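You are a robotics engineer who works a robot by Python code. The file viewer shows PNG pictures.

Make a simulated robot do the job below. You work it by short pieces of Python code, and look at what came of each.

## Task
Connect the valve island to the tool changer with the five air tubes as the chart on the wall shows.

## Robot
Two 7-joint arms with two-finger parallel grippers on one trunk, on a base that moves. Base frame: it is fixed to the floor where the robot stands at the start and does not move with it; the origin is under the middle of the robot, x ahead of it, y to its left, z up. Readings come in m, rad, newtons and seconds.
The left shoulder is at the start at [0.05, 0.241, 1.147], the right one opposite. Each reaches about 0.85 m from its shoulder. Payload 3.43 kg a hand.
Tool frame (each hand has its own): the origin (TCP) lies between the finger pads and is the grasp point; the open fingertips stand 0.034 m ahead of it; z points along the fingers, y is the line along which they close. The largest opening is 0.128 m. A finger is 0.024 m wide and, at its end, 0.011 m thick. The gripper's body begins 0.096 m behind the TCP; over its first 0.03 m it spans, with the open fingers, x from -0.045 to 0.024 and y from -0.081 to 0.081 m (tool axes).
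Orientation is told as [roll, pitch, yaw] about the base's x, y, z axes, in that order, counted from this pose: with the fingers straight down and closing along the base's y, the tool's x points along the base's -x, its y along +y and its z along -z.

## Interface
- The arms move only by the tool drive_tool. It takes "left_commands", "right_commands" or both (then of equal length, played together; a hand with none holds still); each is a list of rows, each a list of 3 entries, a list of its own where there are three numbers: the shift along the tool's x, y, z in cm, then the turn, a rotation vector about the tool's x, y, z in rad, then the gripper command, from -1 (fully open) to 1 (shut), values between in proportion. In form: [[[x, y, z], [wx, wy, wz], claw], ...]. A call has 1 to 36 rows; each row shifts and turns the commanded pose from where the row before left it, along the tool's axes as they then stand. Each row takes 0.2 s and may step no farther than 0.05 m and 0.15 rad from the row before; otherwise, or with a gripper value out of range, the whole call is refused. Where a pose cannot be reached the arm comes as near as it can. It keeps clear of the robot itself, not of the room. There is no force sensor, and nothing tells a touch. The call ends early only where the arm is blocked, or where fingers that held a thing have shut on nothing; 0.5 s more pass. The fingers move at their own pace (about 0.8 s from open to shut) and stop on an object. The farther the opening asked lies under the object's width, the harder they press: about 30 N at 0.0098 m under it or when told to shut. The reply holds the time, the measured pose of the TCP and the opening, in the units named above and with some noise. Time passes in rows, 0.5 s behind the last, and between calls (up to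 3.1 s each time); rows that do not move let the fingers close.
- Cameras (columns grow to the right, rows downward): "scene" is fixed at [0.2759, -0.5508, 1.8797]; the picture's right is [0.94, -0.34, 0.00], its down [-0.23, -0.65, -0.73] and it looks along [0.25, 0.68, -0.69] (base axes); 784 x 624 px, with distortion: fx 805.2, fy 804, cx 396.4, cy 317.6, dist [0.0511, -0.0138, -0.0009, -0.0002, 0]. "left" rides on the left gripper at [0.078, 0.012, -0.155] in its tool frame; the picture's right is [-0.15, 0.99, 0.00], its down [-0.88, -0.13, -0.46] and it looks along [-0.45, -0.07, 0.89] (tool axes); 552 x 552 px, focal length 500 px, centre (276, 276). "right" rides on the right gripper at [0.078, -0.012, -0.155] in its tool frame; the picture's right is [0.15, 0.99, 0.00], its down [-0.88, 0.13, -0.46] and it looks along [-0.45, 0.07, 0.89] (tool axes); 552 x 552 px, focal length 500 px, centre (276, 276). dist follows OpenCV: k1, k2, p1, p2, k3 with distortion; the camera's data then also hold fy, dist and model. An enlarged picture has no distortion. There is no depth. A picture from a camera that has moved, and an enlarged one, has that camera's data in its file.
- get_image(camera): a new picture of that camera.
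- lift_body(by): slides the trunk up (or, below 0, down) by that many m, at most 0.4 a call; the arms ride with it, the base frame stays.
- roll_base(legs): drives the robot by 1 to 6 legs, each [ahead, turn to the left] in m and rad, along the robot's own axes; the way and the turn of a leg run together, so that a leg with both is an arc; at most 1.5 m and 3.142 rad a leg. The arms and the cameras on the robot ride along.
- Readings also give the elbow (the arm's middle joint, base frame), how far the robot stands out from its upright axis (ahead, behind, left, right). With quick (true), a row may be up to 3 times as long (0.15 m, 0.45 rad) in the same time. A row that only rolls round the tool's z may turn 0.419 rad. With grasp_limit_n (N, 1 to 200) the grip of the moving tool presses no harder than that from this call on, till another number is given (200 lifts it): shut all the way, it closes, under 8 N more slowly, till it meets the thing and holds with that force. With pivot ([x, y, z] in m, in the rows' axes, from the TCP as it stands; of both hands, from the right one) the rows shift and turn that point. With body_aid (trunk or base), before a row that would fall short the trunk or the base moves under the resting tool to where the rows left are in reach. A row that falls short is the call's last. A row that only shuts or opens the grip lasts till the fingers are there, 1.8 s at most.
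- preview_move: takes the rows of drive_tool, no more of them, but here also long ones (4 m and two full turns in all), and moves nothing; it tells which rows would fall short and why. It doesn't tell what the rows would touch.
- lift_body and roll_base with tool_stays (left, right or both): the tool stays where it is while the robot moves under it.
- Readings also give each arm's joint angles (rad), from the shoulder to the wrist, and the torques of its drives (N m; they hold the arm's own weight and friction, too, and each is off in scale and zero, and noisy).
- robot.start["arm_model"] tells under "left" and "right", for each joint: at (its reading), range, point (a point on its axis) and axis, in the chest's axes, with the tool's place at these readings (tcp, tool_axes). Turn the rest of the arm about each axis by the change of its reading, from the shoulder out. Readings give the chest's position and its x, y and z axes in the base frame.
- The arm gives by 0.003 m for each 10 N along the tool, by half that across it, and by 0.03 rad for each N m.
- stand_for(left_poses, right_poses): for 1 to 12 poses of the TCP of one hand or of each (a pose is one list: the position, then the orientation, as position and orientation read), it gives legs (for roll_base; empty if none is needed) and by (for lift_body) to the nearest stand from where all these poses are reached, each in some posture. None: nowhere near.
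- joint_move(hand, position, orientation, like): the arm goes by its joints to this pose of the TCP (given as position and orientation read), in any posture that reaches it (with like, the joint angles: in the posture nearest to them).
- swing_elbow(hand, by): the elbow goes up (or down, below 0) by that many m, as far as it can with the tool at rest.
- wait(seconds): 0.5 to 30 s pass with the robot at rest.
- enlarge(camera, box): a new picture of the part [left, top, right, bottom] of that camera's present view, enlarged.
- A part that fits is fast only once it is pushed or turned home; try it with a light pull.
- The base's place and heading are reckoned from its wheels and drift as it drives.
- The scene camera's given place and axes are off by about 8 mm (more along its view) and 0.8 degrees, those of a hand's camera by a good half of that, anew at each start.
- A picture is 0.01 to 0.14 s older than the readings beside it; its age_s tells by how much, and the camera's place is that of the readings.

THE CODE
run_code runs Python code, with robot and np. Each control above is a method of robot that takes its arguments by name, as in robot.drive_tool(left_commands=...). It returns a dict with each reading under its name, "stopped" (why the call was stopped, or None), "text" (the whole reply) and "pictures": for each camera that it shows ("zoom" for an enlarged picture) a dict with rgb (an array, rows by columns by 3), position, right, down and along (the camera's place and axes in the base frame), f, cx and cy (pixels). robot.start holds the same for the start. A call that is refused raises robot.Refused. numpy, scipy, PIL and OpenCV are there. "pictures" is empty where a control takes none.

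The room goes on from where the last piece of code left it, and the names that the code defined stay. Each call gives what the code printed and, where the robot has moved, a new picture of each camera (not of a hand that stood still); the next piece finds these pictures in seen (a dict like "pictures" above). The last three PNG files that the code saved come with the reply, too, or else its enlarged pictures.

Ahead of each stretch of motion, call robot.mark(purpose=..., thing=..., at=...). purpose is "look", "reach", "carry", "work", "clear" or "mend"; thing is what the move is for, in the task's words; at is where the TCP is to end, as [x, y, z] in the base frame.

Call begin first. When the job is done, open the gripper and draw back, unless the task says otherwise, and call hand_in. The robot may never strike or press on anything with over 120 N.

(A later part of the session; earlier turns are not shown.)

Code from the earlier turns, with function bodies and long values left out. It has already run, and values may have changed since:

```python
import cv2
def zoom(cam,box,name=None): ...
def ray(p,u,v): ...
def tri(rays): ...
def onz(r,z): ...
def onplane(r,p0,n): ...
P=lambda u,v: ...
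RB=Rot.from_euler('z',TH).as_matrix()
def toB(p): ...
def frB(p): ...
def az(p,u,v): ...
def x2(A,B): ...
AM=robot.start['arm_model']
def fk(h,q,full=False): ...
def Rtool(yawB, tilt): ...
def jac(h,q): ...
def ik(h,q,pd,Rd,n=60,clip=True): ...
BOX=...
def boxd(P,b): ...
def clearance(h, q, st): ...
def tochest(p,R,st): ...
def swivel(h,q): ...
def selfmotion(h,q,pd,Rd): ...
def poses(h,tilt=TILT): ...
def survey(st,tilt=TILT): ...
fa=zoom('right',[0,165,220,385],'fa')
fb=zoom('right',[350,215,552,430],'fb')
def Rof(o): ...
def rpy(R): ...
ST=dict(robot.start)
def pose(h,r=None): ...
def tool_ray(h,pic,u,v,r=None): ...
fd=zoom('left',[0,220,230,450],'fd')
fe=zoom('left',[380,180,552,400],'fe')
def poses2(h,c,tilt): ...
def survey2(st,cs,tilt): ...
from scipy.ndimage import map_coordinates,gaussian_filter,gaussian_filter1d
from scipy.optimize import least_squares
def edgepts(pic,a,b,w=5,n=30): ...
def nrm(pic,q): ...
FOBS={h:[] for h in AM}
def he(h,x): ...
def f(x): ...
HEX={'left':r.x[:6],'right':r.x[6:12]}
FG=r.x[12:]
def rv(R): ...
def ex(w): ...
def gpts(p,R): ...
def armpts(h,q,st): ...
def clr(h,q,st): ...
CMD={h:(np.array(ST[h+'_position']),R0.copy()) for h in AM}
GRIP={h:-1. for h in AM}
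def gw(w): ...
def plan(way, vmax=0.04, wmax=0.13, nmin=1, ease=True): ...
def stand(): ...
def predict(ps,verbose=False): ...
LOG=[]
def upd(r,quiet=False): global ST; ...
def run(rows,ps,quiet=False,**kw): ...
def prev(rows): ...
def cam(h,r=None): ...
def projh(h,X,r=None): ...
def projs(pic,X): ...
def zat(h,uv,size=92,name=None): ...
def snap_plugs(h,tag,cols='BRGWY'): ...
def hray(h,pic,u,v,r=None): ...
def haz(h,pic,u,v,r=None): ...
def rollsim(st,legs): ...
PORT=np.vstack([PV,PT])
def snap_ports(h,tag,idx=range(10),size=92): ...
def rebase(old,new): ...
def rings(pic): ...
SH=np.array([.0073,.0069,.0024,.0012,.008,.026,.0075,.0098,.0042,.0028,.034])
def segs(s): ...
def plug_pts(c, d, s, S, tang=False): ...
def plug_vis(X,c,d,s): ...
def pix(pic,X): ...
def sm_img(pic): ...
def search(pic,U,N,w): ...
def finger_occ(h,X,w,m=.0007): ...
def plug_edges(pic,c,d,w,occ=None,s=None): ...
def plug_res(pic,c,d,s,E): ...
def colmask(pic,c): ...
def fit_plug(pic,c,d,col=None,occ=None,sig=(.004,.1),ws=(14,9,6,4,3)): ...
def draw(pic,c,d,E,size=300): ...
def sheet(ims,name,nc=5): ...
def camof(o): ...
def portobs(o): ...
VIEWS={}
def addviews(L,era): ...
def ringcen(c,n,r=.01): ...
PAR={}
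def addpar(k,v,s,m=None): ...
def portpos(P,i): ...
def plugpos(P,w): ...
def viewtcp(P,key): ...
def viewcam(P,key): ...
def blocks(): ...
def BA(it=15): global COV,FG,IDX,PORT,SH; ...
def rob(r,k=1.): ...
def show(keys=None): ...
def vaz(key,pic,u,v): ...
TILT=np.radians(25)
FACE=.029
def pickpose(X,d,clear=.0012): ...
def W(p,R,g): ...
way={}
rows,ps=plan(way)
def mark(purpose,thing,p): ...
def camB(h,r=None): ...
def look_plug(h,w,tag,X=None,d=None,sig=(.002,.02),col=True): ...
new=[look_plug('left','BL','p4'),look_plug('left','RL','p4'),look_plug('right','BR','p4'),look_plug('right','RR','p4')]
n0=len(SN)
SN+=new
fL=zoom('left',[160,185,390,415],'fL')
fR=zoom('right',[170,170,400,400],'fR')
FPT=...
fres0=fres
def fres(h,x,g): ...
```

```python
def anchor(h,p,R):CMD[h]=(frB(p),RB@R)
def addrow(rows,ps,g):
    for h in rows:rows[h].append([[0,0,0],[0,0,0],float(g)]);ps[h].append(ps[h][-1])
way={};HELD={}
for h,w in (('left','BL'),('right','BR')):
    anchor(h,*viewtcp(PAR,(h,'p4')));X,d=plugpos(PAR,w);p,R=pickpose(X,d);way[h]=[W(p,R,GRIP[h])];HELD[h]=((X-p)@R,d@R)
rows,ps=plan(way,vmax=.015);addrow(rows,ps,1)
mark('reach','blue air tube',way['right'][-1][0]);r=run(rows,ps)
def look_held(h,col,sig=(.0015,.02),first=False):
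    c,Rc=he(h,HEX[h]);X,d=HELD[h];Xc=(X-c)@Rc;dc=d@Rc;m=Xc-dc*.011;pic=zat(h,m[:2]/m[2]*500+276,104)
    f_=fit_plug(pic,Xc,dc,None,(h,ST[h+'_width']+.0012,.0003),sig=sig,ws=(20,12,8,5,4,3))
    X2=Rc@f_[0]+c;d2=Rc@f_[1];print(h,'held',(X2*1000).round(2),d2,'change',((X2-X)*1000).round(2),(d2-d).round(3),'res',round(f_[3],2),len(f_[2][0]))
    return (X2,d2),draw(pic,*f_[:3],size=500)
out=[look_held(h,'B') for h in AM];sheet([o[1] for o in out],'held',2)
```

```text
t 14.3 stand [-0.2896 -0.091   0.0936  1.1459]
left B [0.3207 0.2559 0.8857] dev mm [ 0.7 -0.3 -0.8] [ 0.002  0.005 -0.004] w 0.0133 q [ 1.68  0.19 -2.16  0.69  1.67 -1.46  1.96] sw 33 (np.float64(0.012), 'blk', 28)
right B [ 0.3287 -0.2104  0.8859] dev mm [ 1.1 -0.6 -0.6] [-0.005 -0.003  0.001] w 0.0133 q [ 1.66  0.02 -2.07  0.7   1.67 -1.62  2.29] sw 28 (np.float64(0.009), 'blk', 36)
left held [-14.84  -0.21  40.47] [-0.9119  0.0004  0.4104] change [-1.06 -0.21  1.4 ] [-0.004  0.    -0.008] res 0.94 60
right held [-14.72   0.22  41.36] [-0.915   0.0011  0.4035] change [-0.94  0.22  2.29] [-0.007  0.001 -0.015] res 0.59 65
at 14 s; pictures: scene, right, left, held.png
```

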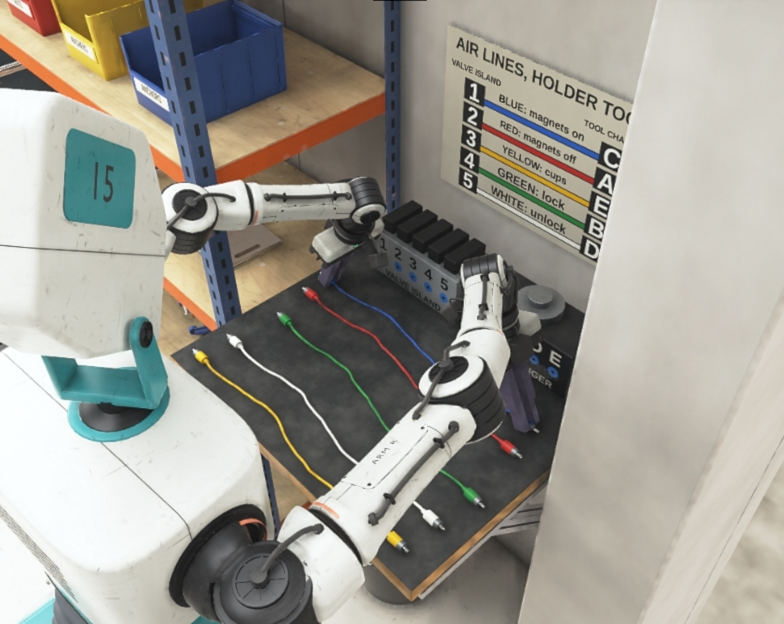

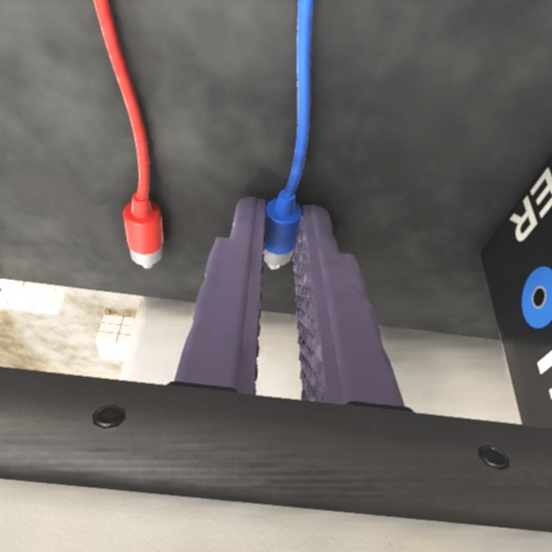

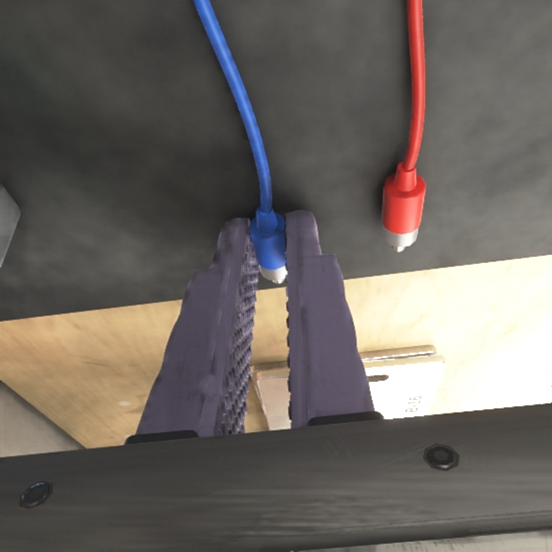

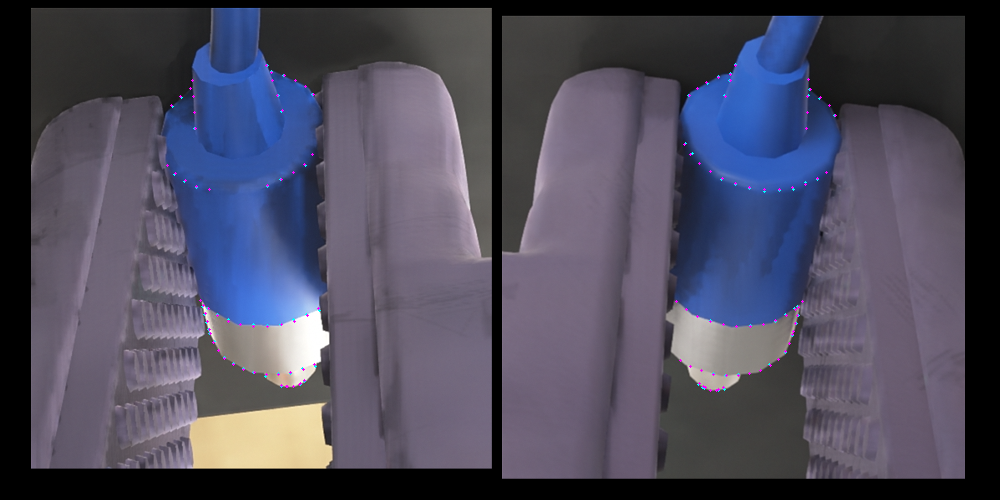

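```python
new=[look_plug('left','RL','p5'),look_plug('right','RR','p5')]
n0=len(SN);SN+=new
addviews(SN[n0:],lambda o:1)
import io,contextlib
def BAq(n=8):
    with contextlib.redirect_stdout(io.StringIO()) as s:BA(n)
    print(s.getvalue()[:30],s.getvalue()[-170:].strip())
BAq();show(['pz','vleftp5','vrightp5'])
HPIC={}
def heldpic(h):
    return zat(h,(268,246) if h=='left' else (281,230),104)
def fit_held(h,X0,d0,up,sz=.0002,sp=.004,sa=.002):
    # tool frame; up: the direction in which the place is known well
    c,Rc=he(h,HEX[h]);pic=heldpic(h);e2=up-d0*(up@d0);e2/=np.linalg.norm(e2);e1=np.cross(e2,d0);x=np.zeros(5)
    def un(x):
        d=d0+x[3]*e1+x[4]*e2;return X0+(x[0]*d0+x[1]*e1+x[2]*e2)*.01,d/np.linalg.norm(d)
    def uc(x):X,d=un(x);return (X-c)@Rc,d@Rc
    for w in (22,12,8,5,4,3):
        E=plug_edges(pic,*uc(x),w,(h,ST[h+'_width']+.0012,.0003))
        x=least_squares(lambda x:np.r_[rob(plug_res(pic,*uc(x),SH,E),max(1,w/4))/2,x[0]*.01/sa,x[1]*10,x[2]*.01/sz,x[3]/.01,x[4]/sp],x).x
    X,d=un(x);print(h,'held',(X*1000).round(2),d,'chg mm',(x[:3]*10).round(2),x[3:].round(3),'res',np.median(np.abs(plug_res(pic,*uc(x),SH,E))).round(2),len(E[0]))
    return (X,d),draw(pic,*uc(x),E,size=450),pic
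def held_on_bench(h,p,R):
    up=R[2].copy();d=np.cross(up,[0,1,0]);d/=np.linalg.norm(d);d*=-np.sign(d[0]);X=FACE*d+up*(PAR['pz'][2]-p[2])
    HELD[h],im,HPIC[h]=fit_held(h,X,d,up);return im
ims=[]
for h in AM:
    p,R=viewtcp(PAR,(h,'p5'));print('act-cmd',(p-toB(CMD[h][0]))*1000,rv(RB@R@CMD[h][1].T));ims.append(held_on_bench(h,p,R))
sheet(ims,'held',2)
def inspose(h,i,gap,roll=0.,dz=0.):
    # gap: distance of the collar face from the port face
    X,n=portpos(PAR,i);Xh,dh=HELD[h];y=np.array([0,1.,0]);y=y-dh*(y@dh);y/=np.linalg.norm(y);A=np.c_[dh,y,np.cross(dh,y)]
    Bm=np.c_[n,np.cross([0,0,1],n),[0,0,1]]@ex([roll,0,0]);R=Bm@A.T;return X-n*gap+[0,0,dz]-R@Xh,R
ROLL={'left':np.radians(10),'right':0.};TGT={'left':0,'right':7}
way={}
for h in AM:
    p0,Rp=toB(CMD[h][0]),RB.T@CMD[h][1];p,R=inspose(h,TGT[h],.016,ROLL[h]);w=rv(R@Rp.T)
    way[h]=[W(p0+[0,0,.025]+(p-p0)*[0,.08,0],ex(w*.04)@Rp,1),W(p+[-.022,0,.004]+(p0-p)*[0,.1,0],ex(w*.85)@Rp,1),W(p,R,1)]
rows,ps=plan(way);Q=predict(ps,True);prev(rows)
```

```text
cost 267.54577853957755 step 3 BRrightp3': 0.22, 'RRrightp3': 0.25, 'BLleftp4': 0.25, 'RLleftp4': 0.28, 'portsrightp4': 0.11, 'BRrightp4': 0.25, 'RRrightp4': 0.26, 'RLleftp5': 0.28, 'RRrightp5': 0.28}
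pz [894.07  40.   856.7 ] +- [0.5  0.02 0.5 ]
vleftp5 [-0.   -0.22  0.42 -0.13  0.11  0.  ] +- [0.5  0.58 0.5  1.93 1.99 1.82]
vrightp5 [-0.54  0.24  0.49  0.22  0.22  0.06] +- [0.5  0.61 0.51 1.92 1.99 1.83]
act-cmd [ 0.7091 -0.5016 -0.4204] [-0.0005  0.0049 -0.0038]
left held [-14.12  -0.07  39.1 ] [-0.907   0.0005  0.4211] chg mm [ 0.37  0.07 -0.01] [0.    0.003] res 1.32 58
act-cmd [ 0.5697 -0.3512 -0.155 ] [-0.003  -0.0041  0.0014]
right held [-13.48   0.06  39.19] [-0.9064  0.0025  0.4224] chg mm [-0.09  0.13 -0.01] [0.002 0.005] res 0.8 65
left [0.3199 0.2536 0.9055] [ 1.73  0.22 -2.16  0.76  1.67 -1.48  1.95] 0.0 33 (np.float64(0.024), 'coil', 28)
left [0.3205 0.2494 0.9138] [ 1.76  0.24 -2.16  0.83  1.66 -1.46  1.91] 0.0 33 (np.float64(0.029), 'coil', 28)
left [0.3214 0.2445 0.9172] [ 1.79  0.26 -2.16  0.91  1.63 -1.43  1.85] 0.0 33 (np.float64(0.033), 'coil', 18)
left [0.3225 0.2396 0.9201] [ 1.81  0.28 -2.16  0.98  1.61 -1.4   1.78] 0.0 32 (np.float64(0.037), 'coil', 18)
left [0.3238 0.2349 0.9223] [ 1.83  0.31 -2.16  1.05  1.58 -1.36  1.7 ] 0.0 32 (np.float64(0.041), 'coil', 18)
left [0.3254 0.2304 0.924 ] [ 1.85  0.33 -2.17  1.12  1.56 -1.32  1.62] 0.0 32 (np.float64(0.046), 'coil', 18)
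left [0.3276 0.226  0.9253] [ 1.86  0.36 -2.16  1.17  1.53 -1.28  1.52] 0.0 32 (np.float64(0.052), 'coil', 18)
left [0.3304 0.222  0.9262] [ 1.87  0.38 -2.16  1.22  1.51 -1.24  1.41] 0.0 31 (np.float64(0.053), 'post', 11)
left [0.334  0.2182 0.9268] [ 1.88  0.41 -2.16  1.25  1.5  -1.19  1.29] 0.0 31 (np.float64(0.05), 'post', 11)
left [0.3385 0.2148 0.9271] [ 1.88  0.43 -2.15  1.27  1.49 -1.15  1.16] 0.0 30 (np.float64(0.047), 'post', 11)
left [0.344  0.2118 0.9272] [ 1.87  0.44 -2.14  1.27  1.49 -1.11  1.01] 0.0 29 (np.float64(0.044), 'post', 11)
left [0.3533 0.209  0.926 ] [ 1.86  0.45 -2.12  1.24  1.51 -1.06  0.85] 0.0 28 (np.float64(0.041), 'post', 11)
left [0.3625 0.2071 0.9241] [ 1.84  0.44 -2.11  1.19  1.53 -1.04  0.73] 0.0 27 (np.float64(0.038), 'post', 11)
left [0.3672 0.2062 0.9232] [ 1.83  0.44 -2.1   1.17  1.54 -1.03  0.66] 0.0 27 (np.float64(0.037), 'post', 11)
pred left rows 14 q [ 1.83  0.44 -2.1   1.17  1.54 -1.03  0.66] err 0.0 sw 27 clr (np.float64(0.024), 'coil', 28)
right [ 0.3274 -0.2051  0.9054] [ 1.7   0.03 -2.05  0.74  1.68 -1.63  2.27] 0.0 28 (np.float64(0.019), 'coil', 36)
right [ 0.3286 -0.1975  0.9139] [ 1.72  0.03 -2.05  0.79  1.67 -1.62  2.22] 0.0 28 (np.float64(0.024), 'coil', 36)
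right [ 0.3303 -0.1888  0.9175] [ 1.74  0.04 -2.05  0.85  1.65 -1.59  2.16] 0.0 28 (np.float64(0.03), 'coil', 26)
right [ 0.3321 -0.1808  0.9204] [ 1.76  0.06 -2.04  0.91  1.63 -1.55  2.09] 0.0 29 (np.float64(0.035), 'coil', 26)
right [ 0.3339 -0.1732  0.9228] [ 1.78  0.07 -2.04  0.98  1.6  -1.51  2.02] 0.0 28 (np.float64(0.04), 'coil', 26)
right [ 0.3357 -0.1659  0.9246] [ 1.79  0.1  -2.04  1.04  1.58 -1.46  1.94] 0.0 28 (np.float64(0.046), 'coil', 26)
right [ 0.3377 -0.1588  0.9259] [ 1.81  0.12 -2.03  1.1   1.56 -1.41  1.85] 0.0 28 (np.float64(0.052), 'coil', 26)
right [ 0.34   -0.1518  0.9269] [ 1.82  0.14 -2.03  1.15  1.53 -1.36  1.76] 0.0 28 (np.float64(0.059), 'coil', 26)
right [ 0.3425 -0.1446  0.9275] [ 1.82  0.17 -2.02  1.2   1.51 -1.31  1.65] 0.0 27 (np.float64(0.067), 'coil', 26)
right [ 0.3453 -0.1372  0.9278] [ 1.82  0.19 -2.01  1.23  1.5  -1.26  1.54] 0.0 26 (np.float64(0.074), 'coil', 26)
right [ 0.3485 -0.1295  0.9279] [ 1.82  0.21 -2.    1.25  1.49 -1.21  1.42] 0.0 26 (np.float64(0.077), 'pillar', 12)
right [ 0.3565 -0.123   0.9268] [ 1.81  0.22 -1.99  1.23  1.49 -1.16  1.27] 0.0 25 (np.float64(0.072), 'pillar', 12)
right [ 0.3663 -0.1202  0.9249] [ 1.79  0.22 -1.98  1.19  1.5  -1.12  1.15] 0.0 24 (np.float64(0.068), 'pillar', 12)
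right [ 0.3711 -0.1188  0.9239] [ 1.78  0.22 -1.97  1.17  1.51 -1.11  1.09] 0.0 23 (np.float64(0.065), 'pillar', 12)
pred right rows 14 q [ 1.78  0.22 -1.97  1.17  1.51 -1.11  1.09] err 0.0 sw 23 clr (np.float64(0.019), 'coil', 36)
arm-arm 0.045
preview: every row is in reach
at 14 s; pictures: scene, held.png
```

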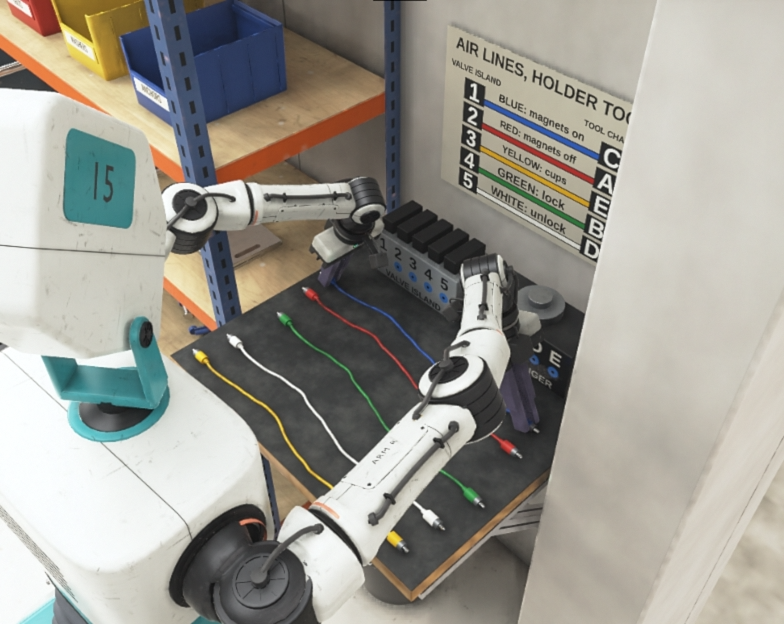

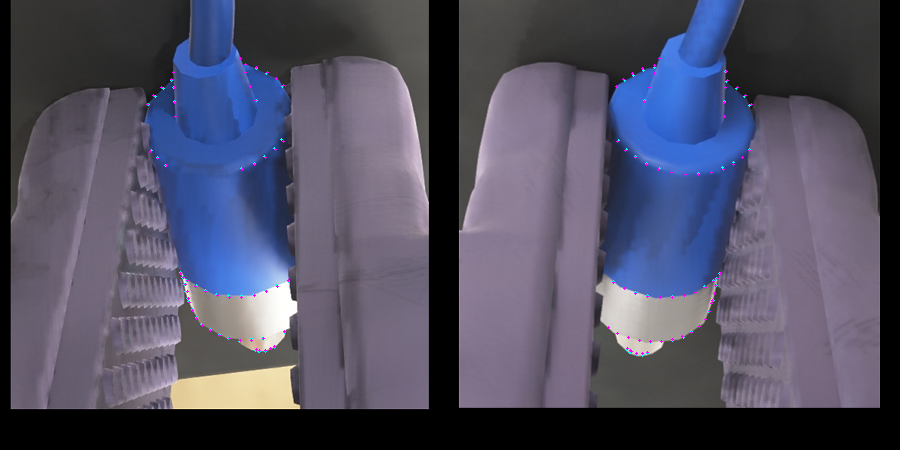

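```python
mark('carry','blue air tube',way['right'][-1][0]);r=run(rows,ps)
def look_ports(tag,hs=('left','right')):
    n0=len(SN)
    for h in hs:
        for i in range(10):
            uv=projh(h,PORT[i])
            if 28<uv[0]<524 and 28<uv[1]<400:SN.append(dict(h=h,tag=tag,what=i,pic=zat(h,uv,110),st=dict(ST)))
    addviews(SN[n0:],lambda o:ERA)
    for h in hs:print(h,'ports',list(VIEWS[(h,tag)]['ports']))
    for o in SN[n0:]:o['pic']=None
ERA=1
look_ports('p6');BAq();show(['pz','blkV','blkT','heleft','heright','vleftp6','vrightp6'])
def report(h,key,H=None):
    p,R=viewtcp(PAR,key);X,d=H or HELD[h];P_,n=portpos(PAR,TGT[h]);Bm=np.c_[n,np.cross([0,0,1],n),[0,0,1]]
    print(h,'face-port',((p+R@X-P_)@Bm*1000).round(2),'tip-port',((p+R@(X+d*SH[7])-P_)@Bm*1000).round(2),'dir',(R@d)@Bm)
ims=[]
for h in AM:
    p,R=viewtcp(PAR,(h,'p6'));H2,im,pic=fit_held(h,*HELD[h],Rtool(0,TILT)[2],sz=.0003,sp=.02,sa=.0003);ims.append(im);report(h,(h,'p6'));report(h,(h,'p6'),H2)
sheet(ims,'held',2)
```

```text
t 17.7 stand [-0.2901 -0.0913  0.0936  1.1455]
left B [0.3663 0.206  0.9219] dev mm [-0.9 -0.3 -1.3] [ 0.001 -0.005 -0.004] w 0.0134 q [ 1.81  0.44 -2.08  1.17  1.52 -1.03  0.66] sw 26 (np.float64(0.037), 'post', 11)
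right B [ 0.3731 -0.1182  0.9239] dev mm [ 2.   0.6 -0. ] [-0.005 -0.008  0.001] w 0.0133 q [ 1.77  0.22 -1.97  1.17  1.49 -1.1   1.1 ] sw 23 (np.float64(0.066), 'pillar', 12)
left ports [2]
right ports [5, 9]
cost 269.35804864729806 step 8 tp4': 0.25, 'RLleftp4': 0.28, 'portsrightp4': 0.11, 'BRrightp4': 0.25, 'RRrightp4': 0.26, 'RLleftp5': 0.28, 'RRrightp5': 0.28, 'portsleftp6': 0.03, 'portsrightp6': 0.06}
pz [894.06  40.01 856.69] +- [0.46 0.02 0.47]
blkV [413.27 131.81  10.78] +- [0.43 0.38 1.88]
blkT [ 416.05 -118.27   11.45] +- [0.43 0.39 1.64]
heleft [  1.69   2.4   -0.63   3.58  -3.37 -10.88] +- [0.25 0.29 0.39 1.17 1.36 0.88]
heright [ 0.64 -0.58 -4.96 -9.35 -3.96  4.44] +- [0.26 0.28 0.44 1.25 1.39 0.89]
vleftp6 [ 0.37 -0.07  0.54 -0.21 -0.17  0.12] +- [0.74 0.46 0.6  1.98 1.99 1.98]
vrightp6 [-0.83 -0.   -0.14  0.58  0.16 -0.4 ] +- [0.42 0.41 0.36 1.47 1.99 1.71]
left held [-14.13   0.22  39.22] [-0.9099  0.0136  0.4146] chg mm [ 0.06  0.29 -0.1 ] [0.013 0.007] res 0.77 60
left face-port [-16.35  -0.48  -0.57] tip-port [-6.91 -0.52 -0.53] dir [ 1.     -0.0043  0.0048]
left face-port [-16.29  -0.18  -0.62] tip-port [-6.85 -0.11 -0.49] dir [0.9999 0.0074 0.0141]
right held [-13.64   0.02  39.26] [-0.9114 -0.0016  0.4114] chg mm [ 0.17 -0.03  0.01] [-0.004  0.012] res 1.08 66
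right face-port [-14.73   0.38   0.08] tip-port [-5.3   0.38  0.16] dir [ 1.     -0.0003  0.0077]
right face-port [-14.56   0.35   0.1 ] tip-port [-5.12  0.31  0.28] dir [ 0.9998 -0.0043  0.0198]
at 18 s; pictures: scene, right, left, held.png
```

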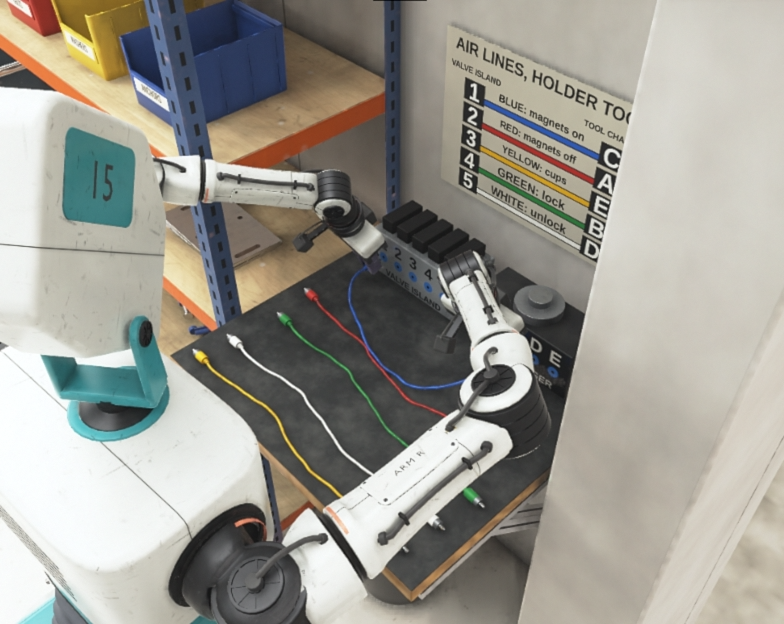

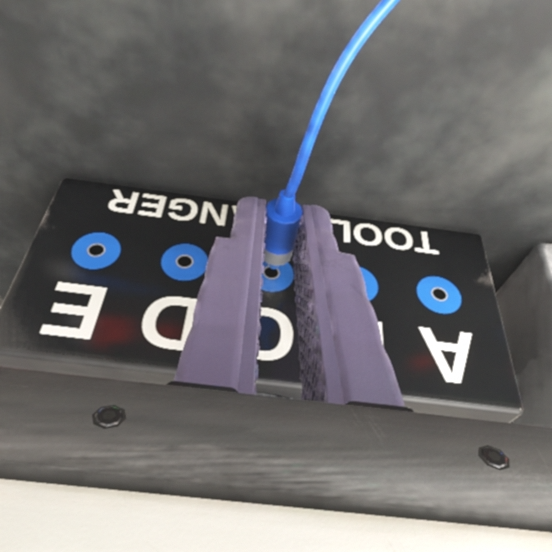

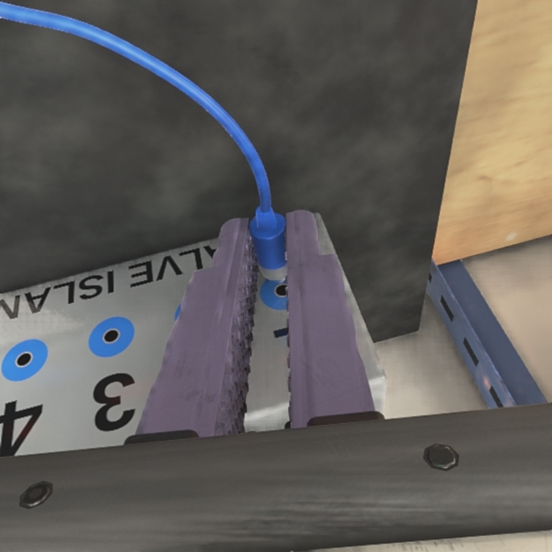

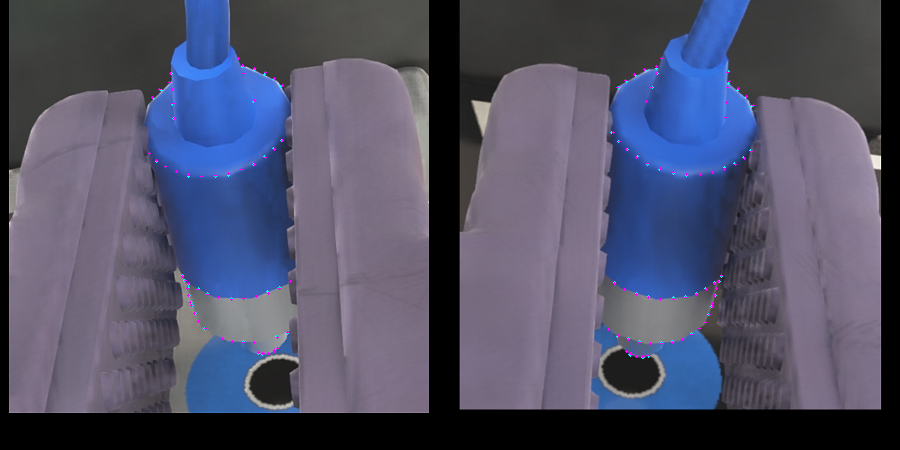

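```python
def circle_fit(pic,C,Rc,X,n,r,h=None,w=None,chan='ring',free_r=False):
    a=np.linspace(0,2*np.pi,72,endpoint=False);e1=np.cross([0,0,1],n);P3=((X+r*(np.cos(a)[:,None]*e1+np.sin(a)[:,None]*[0,0,1]))-C)@Rc
    U=pix(pic,P3);T=np.roll(U,-1,0)-np.roll(U,1,0);N=np.c_[-T[:,1],T[:,0]];N/=np.linalg.norm(N,axis=1)[:,None];N*=np.sign(((U-U.mean(0))*N).sum(1))[:,None]
    im=pic['rgb'].astype(np.float32);f=gaussian_filter((im[...,2]-im[...,0]) if chan=='ring' else -np.minimum(im.max(2),170),1);H,W_=f.shape
    vis=np.ones(72,bool) if h is None else ~finger_occ(h,P3,w,.0008);x=np.zeros(3);D=((U-U.mean(0))*N).sum(1)
    for ww in ((30,10,4) if chan=='ring' else (10,5,3)):
        s=np.arange(-ww,ww+.01,.25);Uc=U+x[:2]+x[2]*D[:,None]*N;P=(Uc[:,None]+s[None,:,None]*N[:,None]).astype(np.float32)
        g=-gaussian_filter1d(cv2.remap(f,P[...,0],P[...,1],cv2.INTER_LINEAR,borderMode=cv2.BORDER_REPLICATE),3,axis=1,order=1,mode='nearest')*4;i=g.argmax(1)
        ok=vis&(g.max(1)>10)&(Uc[:,0]>4)&(Uc[:,0]<W_-5)&(Uc[:,1]>4)&(Uc[:,1]<H-5)
        if ok.sum()<20:return None
        m=((Uc-U)*N).sum(1)+s[i]
        rr=least_squares(lambda x:np.r_[(N@x[:2]+x[2]*D-m)[ok],x[2]*(1 if free_r else 1e4)],x,loss='soft_l1' if ww>9 else 'cauchy',f_scale=.7);x=rr.x
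    good=(np.abs(rr.fun[:-1])<1.5).sum()
    return ringcen((X-C)@Rc,n@Rc,r)+x[:2]/pic['f'],x,good
for h,ii in (('left',(0,2,3)),('right',(5,7,8,9))):
    C,Rc=viewcam(PAR,(h,'p6'))
    for i in ii:
        pic=zat(h,projh(h,PORT[i]),92)
        for ch,r_ in (('ring',.01),('hole',.003)):
            o=circle_fit(pic,C,Rc,*portpos(PAR,i),r_,h,.0134,ch,True);print(h,i,ch,o and o[1:])
```

```text
left 0 ring (array([ 2.7617, -0.2799,  0.0605]), np.int64(27))
left 0 hole (array([ 2.4861, -3.3761,  0.079 ]), np.int64(35))
left 2 ring (array([ 0.1331, -0.2447,  0.0608]), np.int64(72))
left 2 hole (array([-1.1313, -3.0261,  0.0892]), np.int64(70))
left 3 ring (array([ 1.1334, -0.8302,  0.0603]), np.int64(72))
left 3 hole (array([-2.55  , -2.1773,  0.0864]), np.int64(71))
right 5 ring (array([-0.1764, -0.3375,  0.0659]), np.int64(72))
right 5 hole (array([ 2.2824, -3.0744,  0.067 ]), np.int64(71))
right 7 ring None
right 7 hole (array([ 1.4759, -3.2529,  0.0777]), np.int64(38))
right 8 ring (array([ 1.6648, -0.2817,  0.0571]), np.int64(49))
right 8 hole (array([ 0.4924, -2.8261,  0.0744]), np.int64(70))
right 9 ring (array([ 0.2501, -0.6028,  0.0588]), np.int64(72))
right 9 hole (array([ 0.2991, -2.8415,  0.0702]), np.int64(70))
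at 18 s; pictures: 137_zoom.png, 138_zoom.png, 139_zoom.png
```

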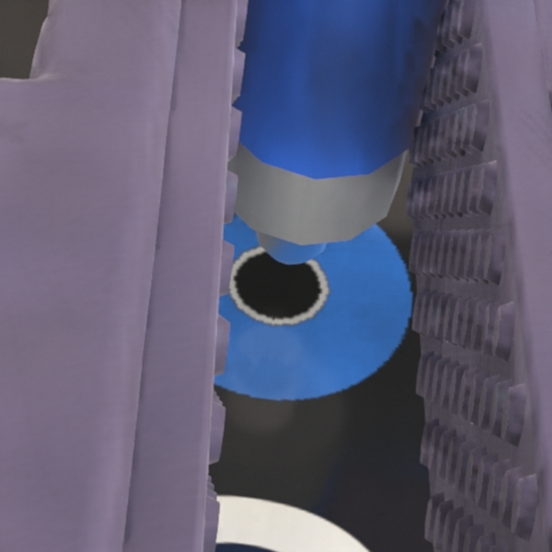

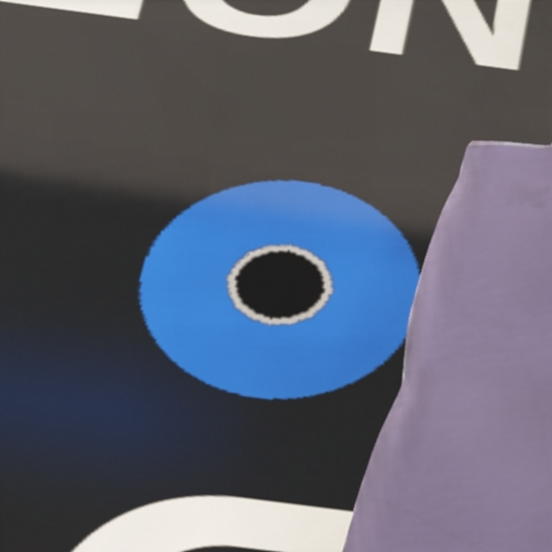

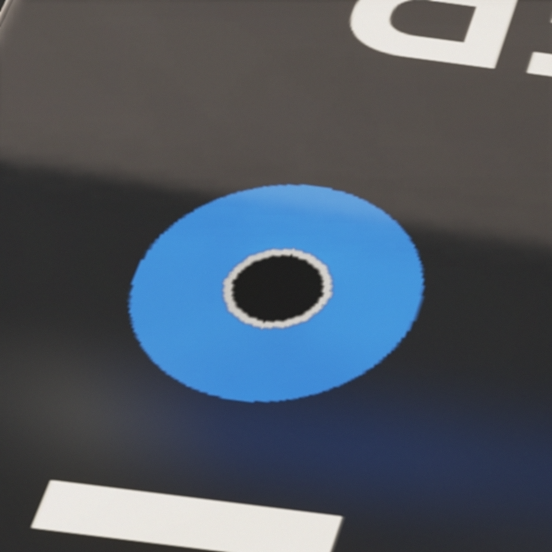

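```python
def look_ports(tag,hs=('left','right'),skip=()):
    for h in hs:
        key=(h,tag);V=VIEWS.setdefault(key,dict(h=h,st=dict(ST),era=ERA,ports={},plugs=[]));addpar('v%s%s'%key,np.zeros(6),np.r_[[.0009]*3,[.002]*3]);C,Rc=viewcam(PAR,key);V['ports']={};info=[]
        for i in range(10):
            X,n=portpos(PAR,i);x=(X-C)@Rc;uv=x[:2]/x[2]*500+276
            if not(x[2]>0 and 12<uv[0]<540 and 12<uv[1]<420) or i in skip or finger_occ(h,x[None],ST[h+'_width'])[0]:continue
            pic=zat(h,uv,92);o=circle_fit(pic,C,Rc,X,n,.0106,h,ST[h+'_width'],'ring');kind='r'
            if (o is None or o[2]<42) and i not in FULL:o=circle_fit(pic,C,Rc,X-n*.00033,n,.00323,h,ST[h+'_width'],'hole');kind='h'
            if o is not None and o[2]>=33:V['ports'][i]=[ringcen(x,n@Rc)+o[1][:2]/pic['f']];info.append((i,kind,int(o[2])))
        print(h,'ports',info)
FULL=set()
look_ports('p6');BAq()
for h in AM:report(h,(h,'p6'))
def push_plan(tag,over=.0035,hs=('left','right')):
    rows={};ps={}
    for h in hs:
        p,R=viewtcp(PAR,(h,tag));anchor(h,p,R);X,d=HELD[h];P_,n=portpos(PAR,TGT[h]);e=P_-(p+R@(X+d*.005));lat=e-n*(e@n);L=(P_-(p+R@X))@n+over
        pts=[p+lat+n*.0015]+[p+lat+n*s for s in np.linspace(.0015,L,7)[1:]];rows[h]=[];ps[h]=[];last=p
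        for q in pts:rows[h].append([[float(v) for v in (q-last)@R*100],[0,0,0],1.]);ps[h].append((frB(q),RB@R));last=q
    return rows,ps
rows,ps=push_plan('p6');mark('work','blue air tube',ps['right'][-1][0]);r=run(rows,ps)
look_ports('p7',skip=TGT.values());BAq();ims=[]
for h in AM:
    H2,im,pic=fit_held(h,*HELD[h],Rtool(0,TILT)[2],sz=.0003,sp=.02,sa=.002);ims.append(im);report(h,(h,'p7'));report(h,(h,'p7'),H2)
    print(np.array(ST[h+'_joint torques'])-LOG[-2][0][h+'_joint torques'])
sheet(ims,'held',2)
```

```text
left ports [(0, 'h', 36), (2, 'r', 72), (3, 'r', 72)]
right ports [(5, 'r', 66), (7, 'h', 37), (8, 'r', 47), (9, 'r', 72)]
cost 274.3824877204699 step 8. tp4': 0.25, 'RLleftp4': 0.28, 'portsrightp4': 0.12, 'BRrightp4': 0.25, 'RRrightp4': 0.26, 'RLleftp5': 0.28, 'RRrightp5': 0.28, 'portsleftp6': 0.61, 'portsrightp6': 0.52}
left face-port [-16.02  -0.65  -0.79] tip-port [-6.58 -0.7  -0.75] dir [ 1.     -0.0052  0.0047]
right face-port [-14.73   0.27   0.17] tip-port [-5.3   0.27  0.24] dir [1.     0.0008 0.0078]
t 19.5 stand [-0.2915 -0.0929  0.0936  1.146 ]
left B [0.3824 0.2063 0.9253] dev mm [-4.1 -0.4  2.3] [0.003 0.009 0.007] w 0.0134 q [ 1.77  0.39 -2.04  1.03  1.55 -1.05  0.57] sw 25 (np.float64(0.042), 'post', 11)
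right B [ 0.3846 -0.1181  0.9241] dev mm [-5.9  0.3  0.5] [-0.     0.015 -0.003] w 0.0133 q [ 1.74  0.19 -1.95  1.06  1.52 -1.12  1.02] sw 22 (np.float64(0.064), 'pillar', 12)
left ports [(2, 'r', 59)]
right ports [(5, 'r', 70), (8, 'r', 53), (9, 'r', 72)]
cost 280.4992162828984 step 4. 4': 0.13, 'BRrightp4': 0.25, 'RRrightp4': 0.26, 'RLleftp5': 0.28, 'RRrightp5': 0.28, 'portsleftp6': 0.62, 'portsrightp6': 0.5, 'portsleftp7': 0.07, 'portsrightp7': 0.51}
left held [-14.03  -0.    39.25] [-0.9067  0.0055  0.4217] chg mm [-0.02  0.07 -0.17] [ 0.005 -0.001] res 0.9 55
left face-port [-1.9   0.25  0.63] tip-port [7.53 0.26 0.58] dir [ 1.      0.0014 -0.0046]
left face-port [-1.92  0.34  0.47] tip-port [7.51 0.4  0.43] dir [ 1.      0.0065 -0.0043]
[ 2.05 -0.51  0.45 -1.48 -0.92  2.05 -0.01]
right held [-13.69   0.07  39.51] [-0.905   0.0025  0.4253] chg mm [ 0.32  0.01 -0.2 ] [ 0.    -0.003] res 0.8 64
right face-port [-3.55 -0.05 -0.21] tip-port [ 5.89 -0.06 -0.28] dir [ 1.     -0.0007 -0.0072]
right face-port [-3.23 -0.04 -0.41] tip-port [ 6.21 -0.04 -0.51] dir [ 0.9999 -0.0006 -0.0104]
[ 2.11  1.21 -0.54 -2.68 -1.78  1.86 -0.13]
at 19 s; pictures: scene, right, left, held.png
```

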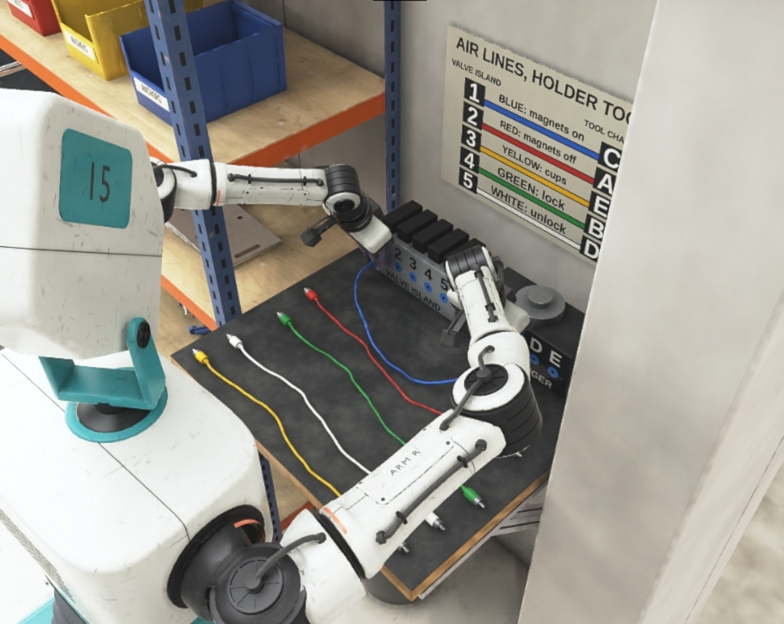

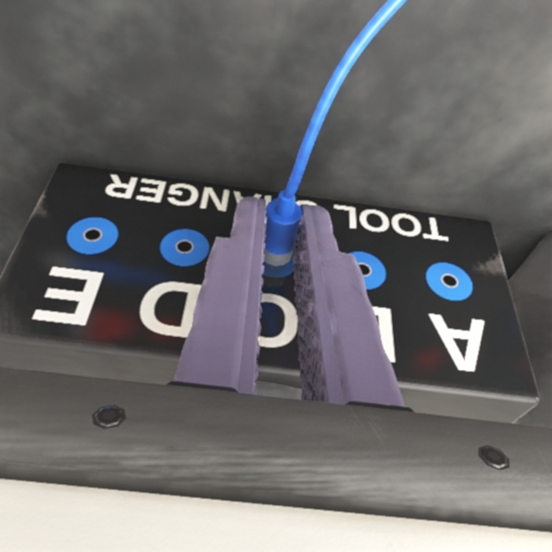

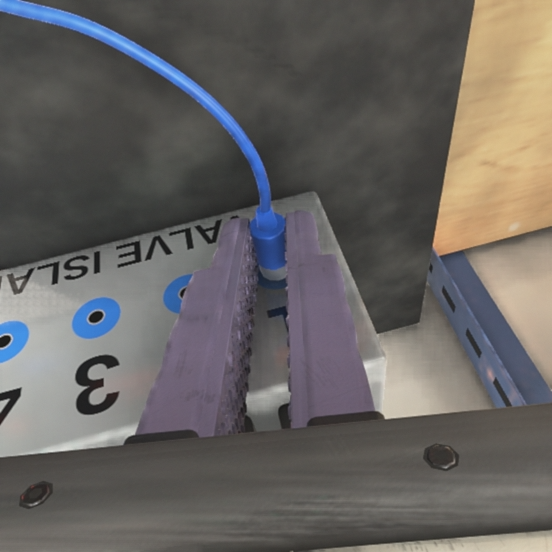

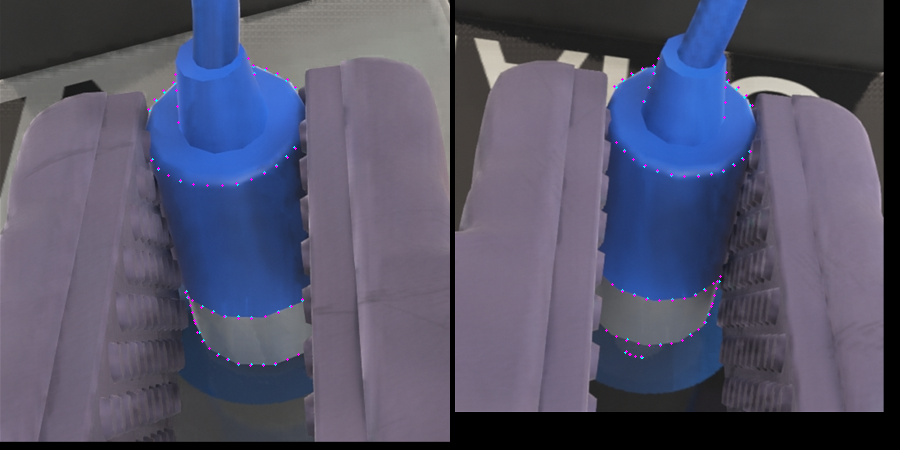

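```python
FREE={h:np.array(LOG[-2][0][h+'_joint torques']) for h in AM}
def force(h):
    q=np.array(ST[h+'_joint angles']);p,R,pts,axs=fk(h,q,True);X=p+R@HELD[h][0];J=np.cross(axs,X-pts);dt=np.array(ST[h+'_joint torques'])-FREE[h];w=1/np.array([.8,.8,.5,.5,.12,.12,.1])
    F=np.linalg.lstsq(J*w[:,None],dt*w,rcond=None)[0];return (ex([0,0,stand()[2]])@F).round(1)
print([force(h) for h in AM])
def axial(steps,hs=('left','right'),g=1.):
    rows={};ps={}
    for h in hs:
        p,R=CMD[h];n=RB@portpos(PAR,TGT[h])[1];S=steps[h] if isinstance(steps,dict) else steps;rows[h]=[[[float(v) for v in n@R*s*100],[0,0,0],g] for s in S];ps[h]=[(p+n*s,R) for s in np.cumsum(S)]
    return rows,ps
def check(tag,hs=('left','right')):
    look_ports(tag,hs,skip=TGT.values());BAq(5);ims=[]
    for h in hs:
        H2,im,pic=fit_held(h,*HELD[h],Rtool(0,TILT)[2],sz=.0003,sp=.02,sa=.002);ims.append(im);report(h,(h,tag),H2);print('force',force(h))
    sheet(ims,'held',2)
rows,ps=axial([.003,.002,.002]);mark('work','blue air tube',ps['right'][-1][0]);r=run(rows,ps);check('p8')
```

```text
[array([10.2, -0.3, -1.7]), array([12.1,  2. , -2.5])]
t 20.4 stand [-0.2952 -0.0922  0.0936  1.1471]
left B [0.3841 0.2068 0.9227] dev mm [-9.3 -0.  -0.3] [0.002 0.022 0.004] w 0.0134 q [ 1.76  0.37 -2.03  0.98  1.57 -1.06  0.54] sw 25 (np.float64(0.046), 'post', 11)
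right B [ 0.3893 -0.1172  0.9247] dev mm [-8.3  1.1  1.1] [-0.003  0.02  -0.001] w 0.0133 q [ 1.73  0.17 -1.94  1.    1.53 -1.13  0.98] sw 21 (np.float64(0.062), 'coil', 26)
left ports [(2, 'r', 72)]
right ports [(5, 'r', 52), (8, 'r', 58), (9, 'r', 72)]
cost 285.16045063753927 step 5 0.26, 'RLleftp5': 0.28, 'RRrightp5': 0.28, 'portsleftp6': 0.62, 'portsrightp6': 0.49, 'portsleftp7': 0.07, 'portsrightp7': 0.5, 'portsleftp8': 0.04, 'portsrightp8': 0.2}
left held [-13.94  -0.    39.21] [-0.9062  0.0054  0.4228] chg mm [-0.11  0.06 -0.17] [ 0.005 -0.002] res 0.88 56
left face-port [ 0.83  0.   -0.63] tip-port [10.26  0.04 -0.8 ] dir [ 0.9998  0.0037 -0.0182]
force [20.9 -0.4 -2.8]
right held [-13.65   0.11  39.44] [-0.9107  0.0045  0.413 ] chg mm [ 0.26  0.06 -0.15] [0.002 0.01 ] res 0.6 58
right face-port [ 0.92 -0.04 -0.73] tip-port [10.35 -0.03 -0.74] dir [ 1.      0.0012 -0.0019]
force [16.3  3.2 -1.2]
at 20 s; pictures: scene, right, held.png
```

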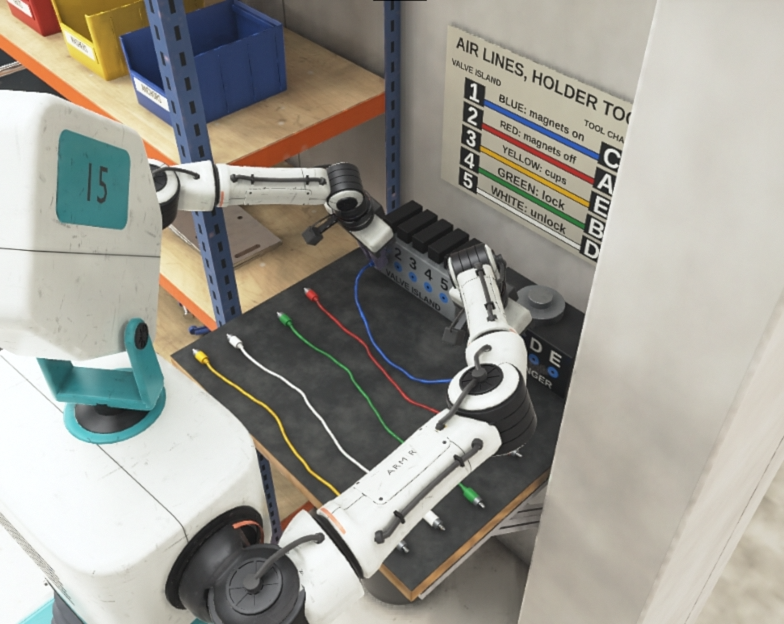

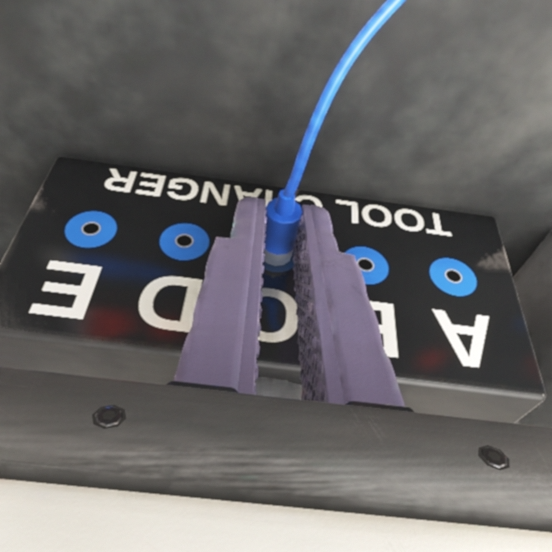

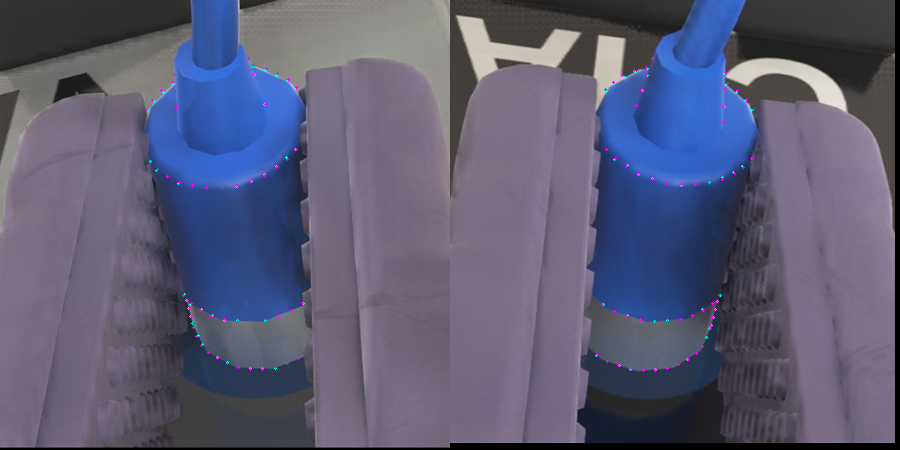

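```python
rows,ps=axial([-.005,-.005,-.0035]);mark('work','blue air tube',ps['right'][-1][0]);r=run(rows,ps);check('p9')
```

```text
t 21.3 stand [-0.2897 -0.0914  0.0936  1.1469]
left B [0.3837 0.207  0.9235] dev mm [3.7 0.4 0.5] [ 0.002 -0.006  0.003] w 0.0134 q [ 1.78  0.41 -2.04  1.07  1.52 -1.03  0.61] sw 25 (np.float64(0.039), 'post', 11)
right B [ 0.3862 -0.1187  0.9229] dev mm [ 2.2 -0.2 -0.7] [ 0.002 -0.004 -0.001] w 0.0133 q [ 1.74  0.2  -1.94  1.09  1.49 -1.1   1.04] sw 22 (np.float64(0.063), 'pillar', 12)
left ports [(2, 'r', 72)]
right ports [(5, 'r', 53), (8, 'r', 53), (9, 'r', 72)]
cost 289.47089000194285 step 3 ortsleftp6': 0.63, 'portsrightp6': 0.49, 'portsleftp7': 0.07, 'portsrightp7': 0.45, 'portsleftp8': 0.04, 'portsrightp8': 0.16, 'portsleftp9': 0.03, 'portsrightp9': 0.36}
left held [-14.04  -0.    39.25] [-0.9074  0.0056  0.4202] chg mm [-0.01  0.07 -0.17] [0.005 0.001] res 0.99 56
left face-port [ 0.28  0.19 -0.15] tip-port [ 9.72  0.21 -0.03] dir [0.9999 0.0022 0.0124]
force [-2.3 -0.8 -2. ]
right held [-13.58   0.12  39.41] [-0.907   0.0042  0.4211] chg mm [ 0.18  0.07 -0.15] [0.002 0.001] res 0.5 58
right face-port [ 0.56  0.01 -0.43] tip-port [10.    0.03 -0.3 ] dir [0.9999 0.0027 0.0136]
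force [-3.  -1.3 -0.7]
at 21 s; pictures: scene, held.png
```

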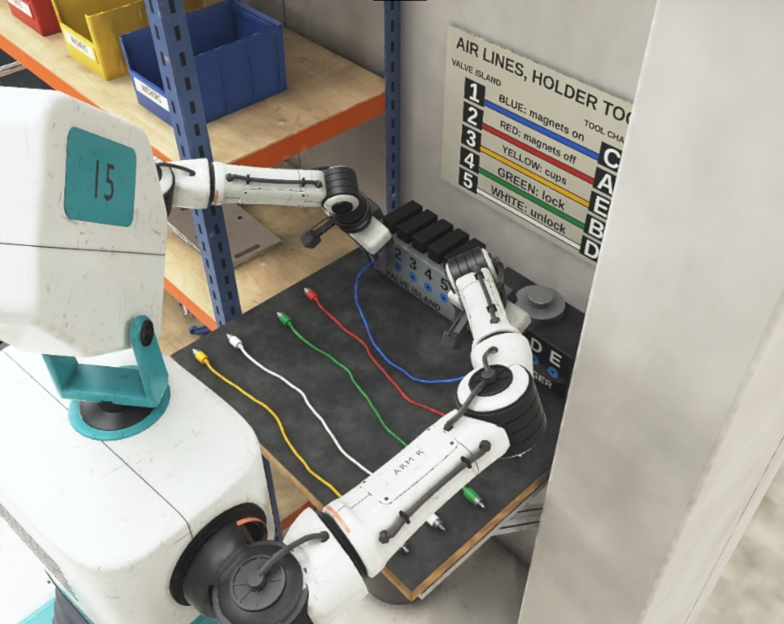

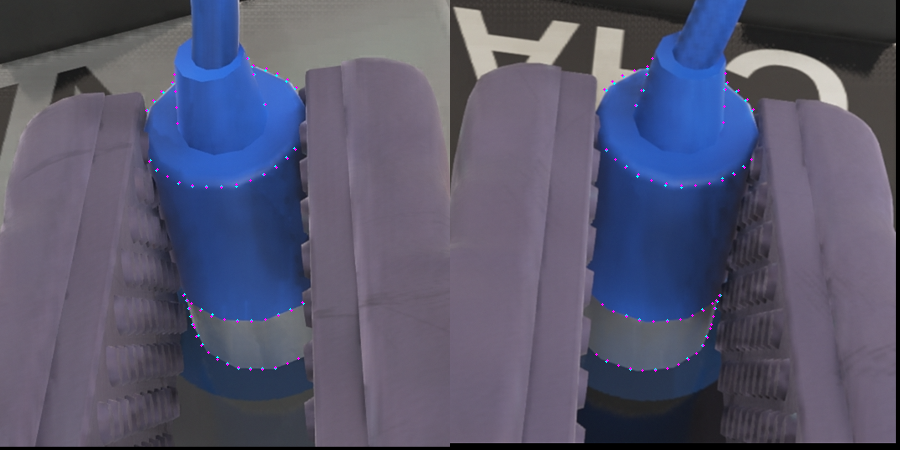

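```python
FULL|={0,7}
NAME={'B':'blue','R':'red','G':'green','W':'white','Y':'yellow'}
def to_next(c,wopen=.030,wpick=.045):
    way={};g0=dict(GRIP)
    for h,s in (('left','L'),('right','R')):
        p0,Rp=toB(CMD[h][0]),RB.T@CMD[h][1];p,R=pickpose(*plugpos(PAR,CUR[c+s]));p=p+[0,0,.03];w=rv(R@Rp.T);GRIP[h]=gw(wopen)
        p1=p0-Rp[:,2]*.03;p2=p1+(p-p1)*[.8,.9,0];p2[2]=.95
        way[h]=[W(p1,Rp,gw(wopen)),W(p2,ex(w*.75)@Rp,gw(wpick)),W(p,R,gw(wpick))]
    rows,ps=plan(way);GRIP.update(g0)
    for h in rows:rows[h].insert(0,[[0,0,0],[0,0,0],gw(wopen)]);ps[h].insert(0,CMD[h])
    return rows,ps
CUR={c+s:c+s for c in 'BRGWY' for s in 'LR'}
rows,ps=to_next('R');Q=predict(ps);prev(rows)
for h in AM:print(np.array([toB(p) for p,R in ps[h]]).round(3).tolist())
```

```text
pred left rows 18 q [ 1.83  0.38 -2.13  1.16  1.63 -1.51  2.19] err 0.0 sw 30 clr (np.float64(0.037), 'post', 11)
pred right rows 18 q [ 1.8   0.21 -2.04  1.18  1.7  -1.64  2.53] err 0.0 sw 27 clr (np.float64(0.064), 'pillar', 12)
arm-arm 0.072
preview: every row is in reach
[[0.38, 0.207, 0.923], [0.374, 0.203, 0.938], [0.364, 0.203, 0.95], [0.356, 0.207, 0.95], [0.347, 0.211, 0.95], [0.339, 0.215, 0.95], [0.331, 0.219, 0.95], [0.324, 0.222, 0.95], [0.317, 0.226, 0.95], [0.31, 0.229, 0.95], [0.303, 0.233, 0.95], [0.297, 0.236, 0.95], [0.291, 0.239, 0.95], [0.285, 0.241, 0.949], [0.279, 0.242, 0.941], [0.274, 0.243, 0.929], [0.27, 0.244, 0.921], [0.268, 0.244, 0.917]]
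[[0.384, -0.118, 0.924], [0.378, -0.118, 0.939], [0.368, -0.12, 0.951], [0.36, -0.126, 0.951], [0.352, -0.133, 0.951], [0.344, -0.143, 0.951], [0.336, -0.153, 0.951], [0.328, -0.164, 0.951], [0.321, -0.175, 0.951], [0.314, -0.185, 0.95], [0.307, -0.195, 0.95], [0.3, -0.203, 0.95], [0.294, -0.21, 0.95], [0.288, -0.214, 0.949], [0.283, -0.218, 0.941], [0.277, -0.22, 0.929], [0.274, -0.222, 0.92], [0.272, -0.222, 0.916]]
at 21 s; pictures: scene
```

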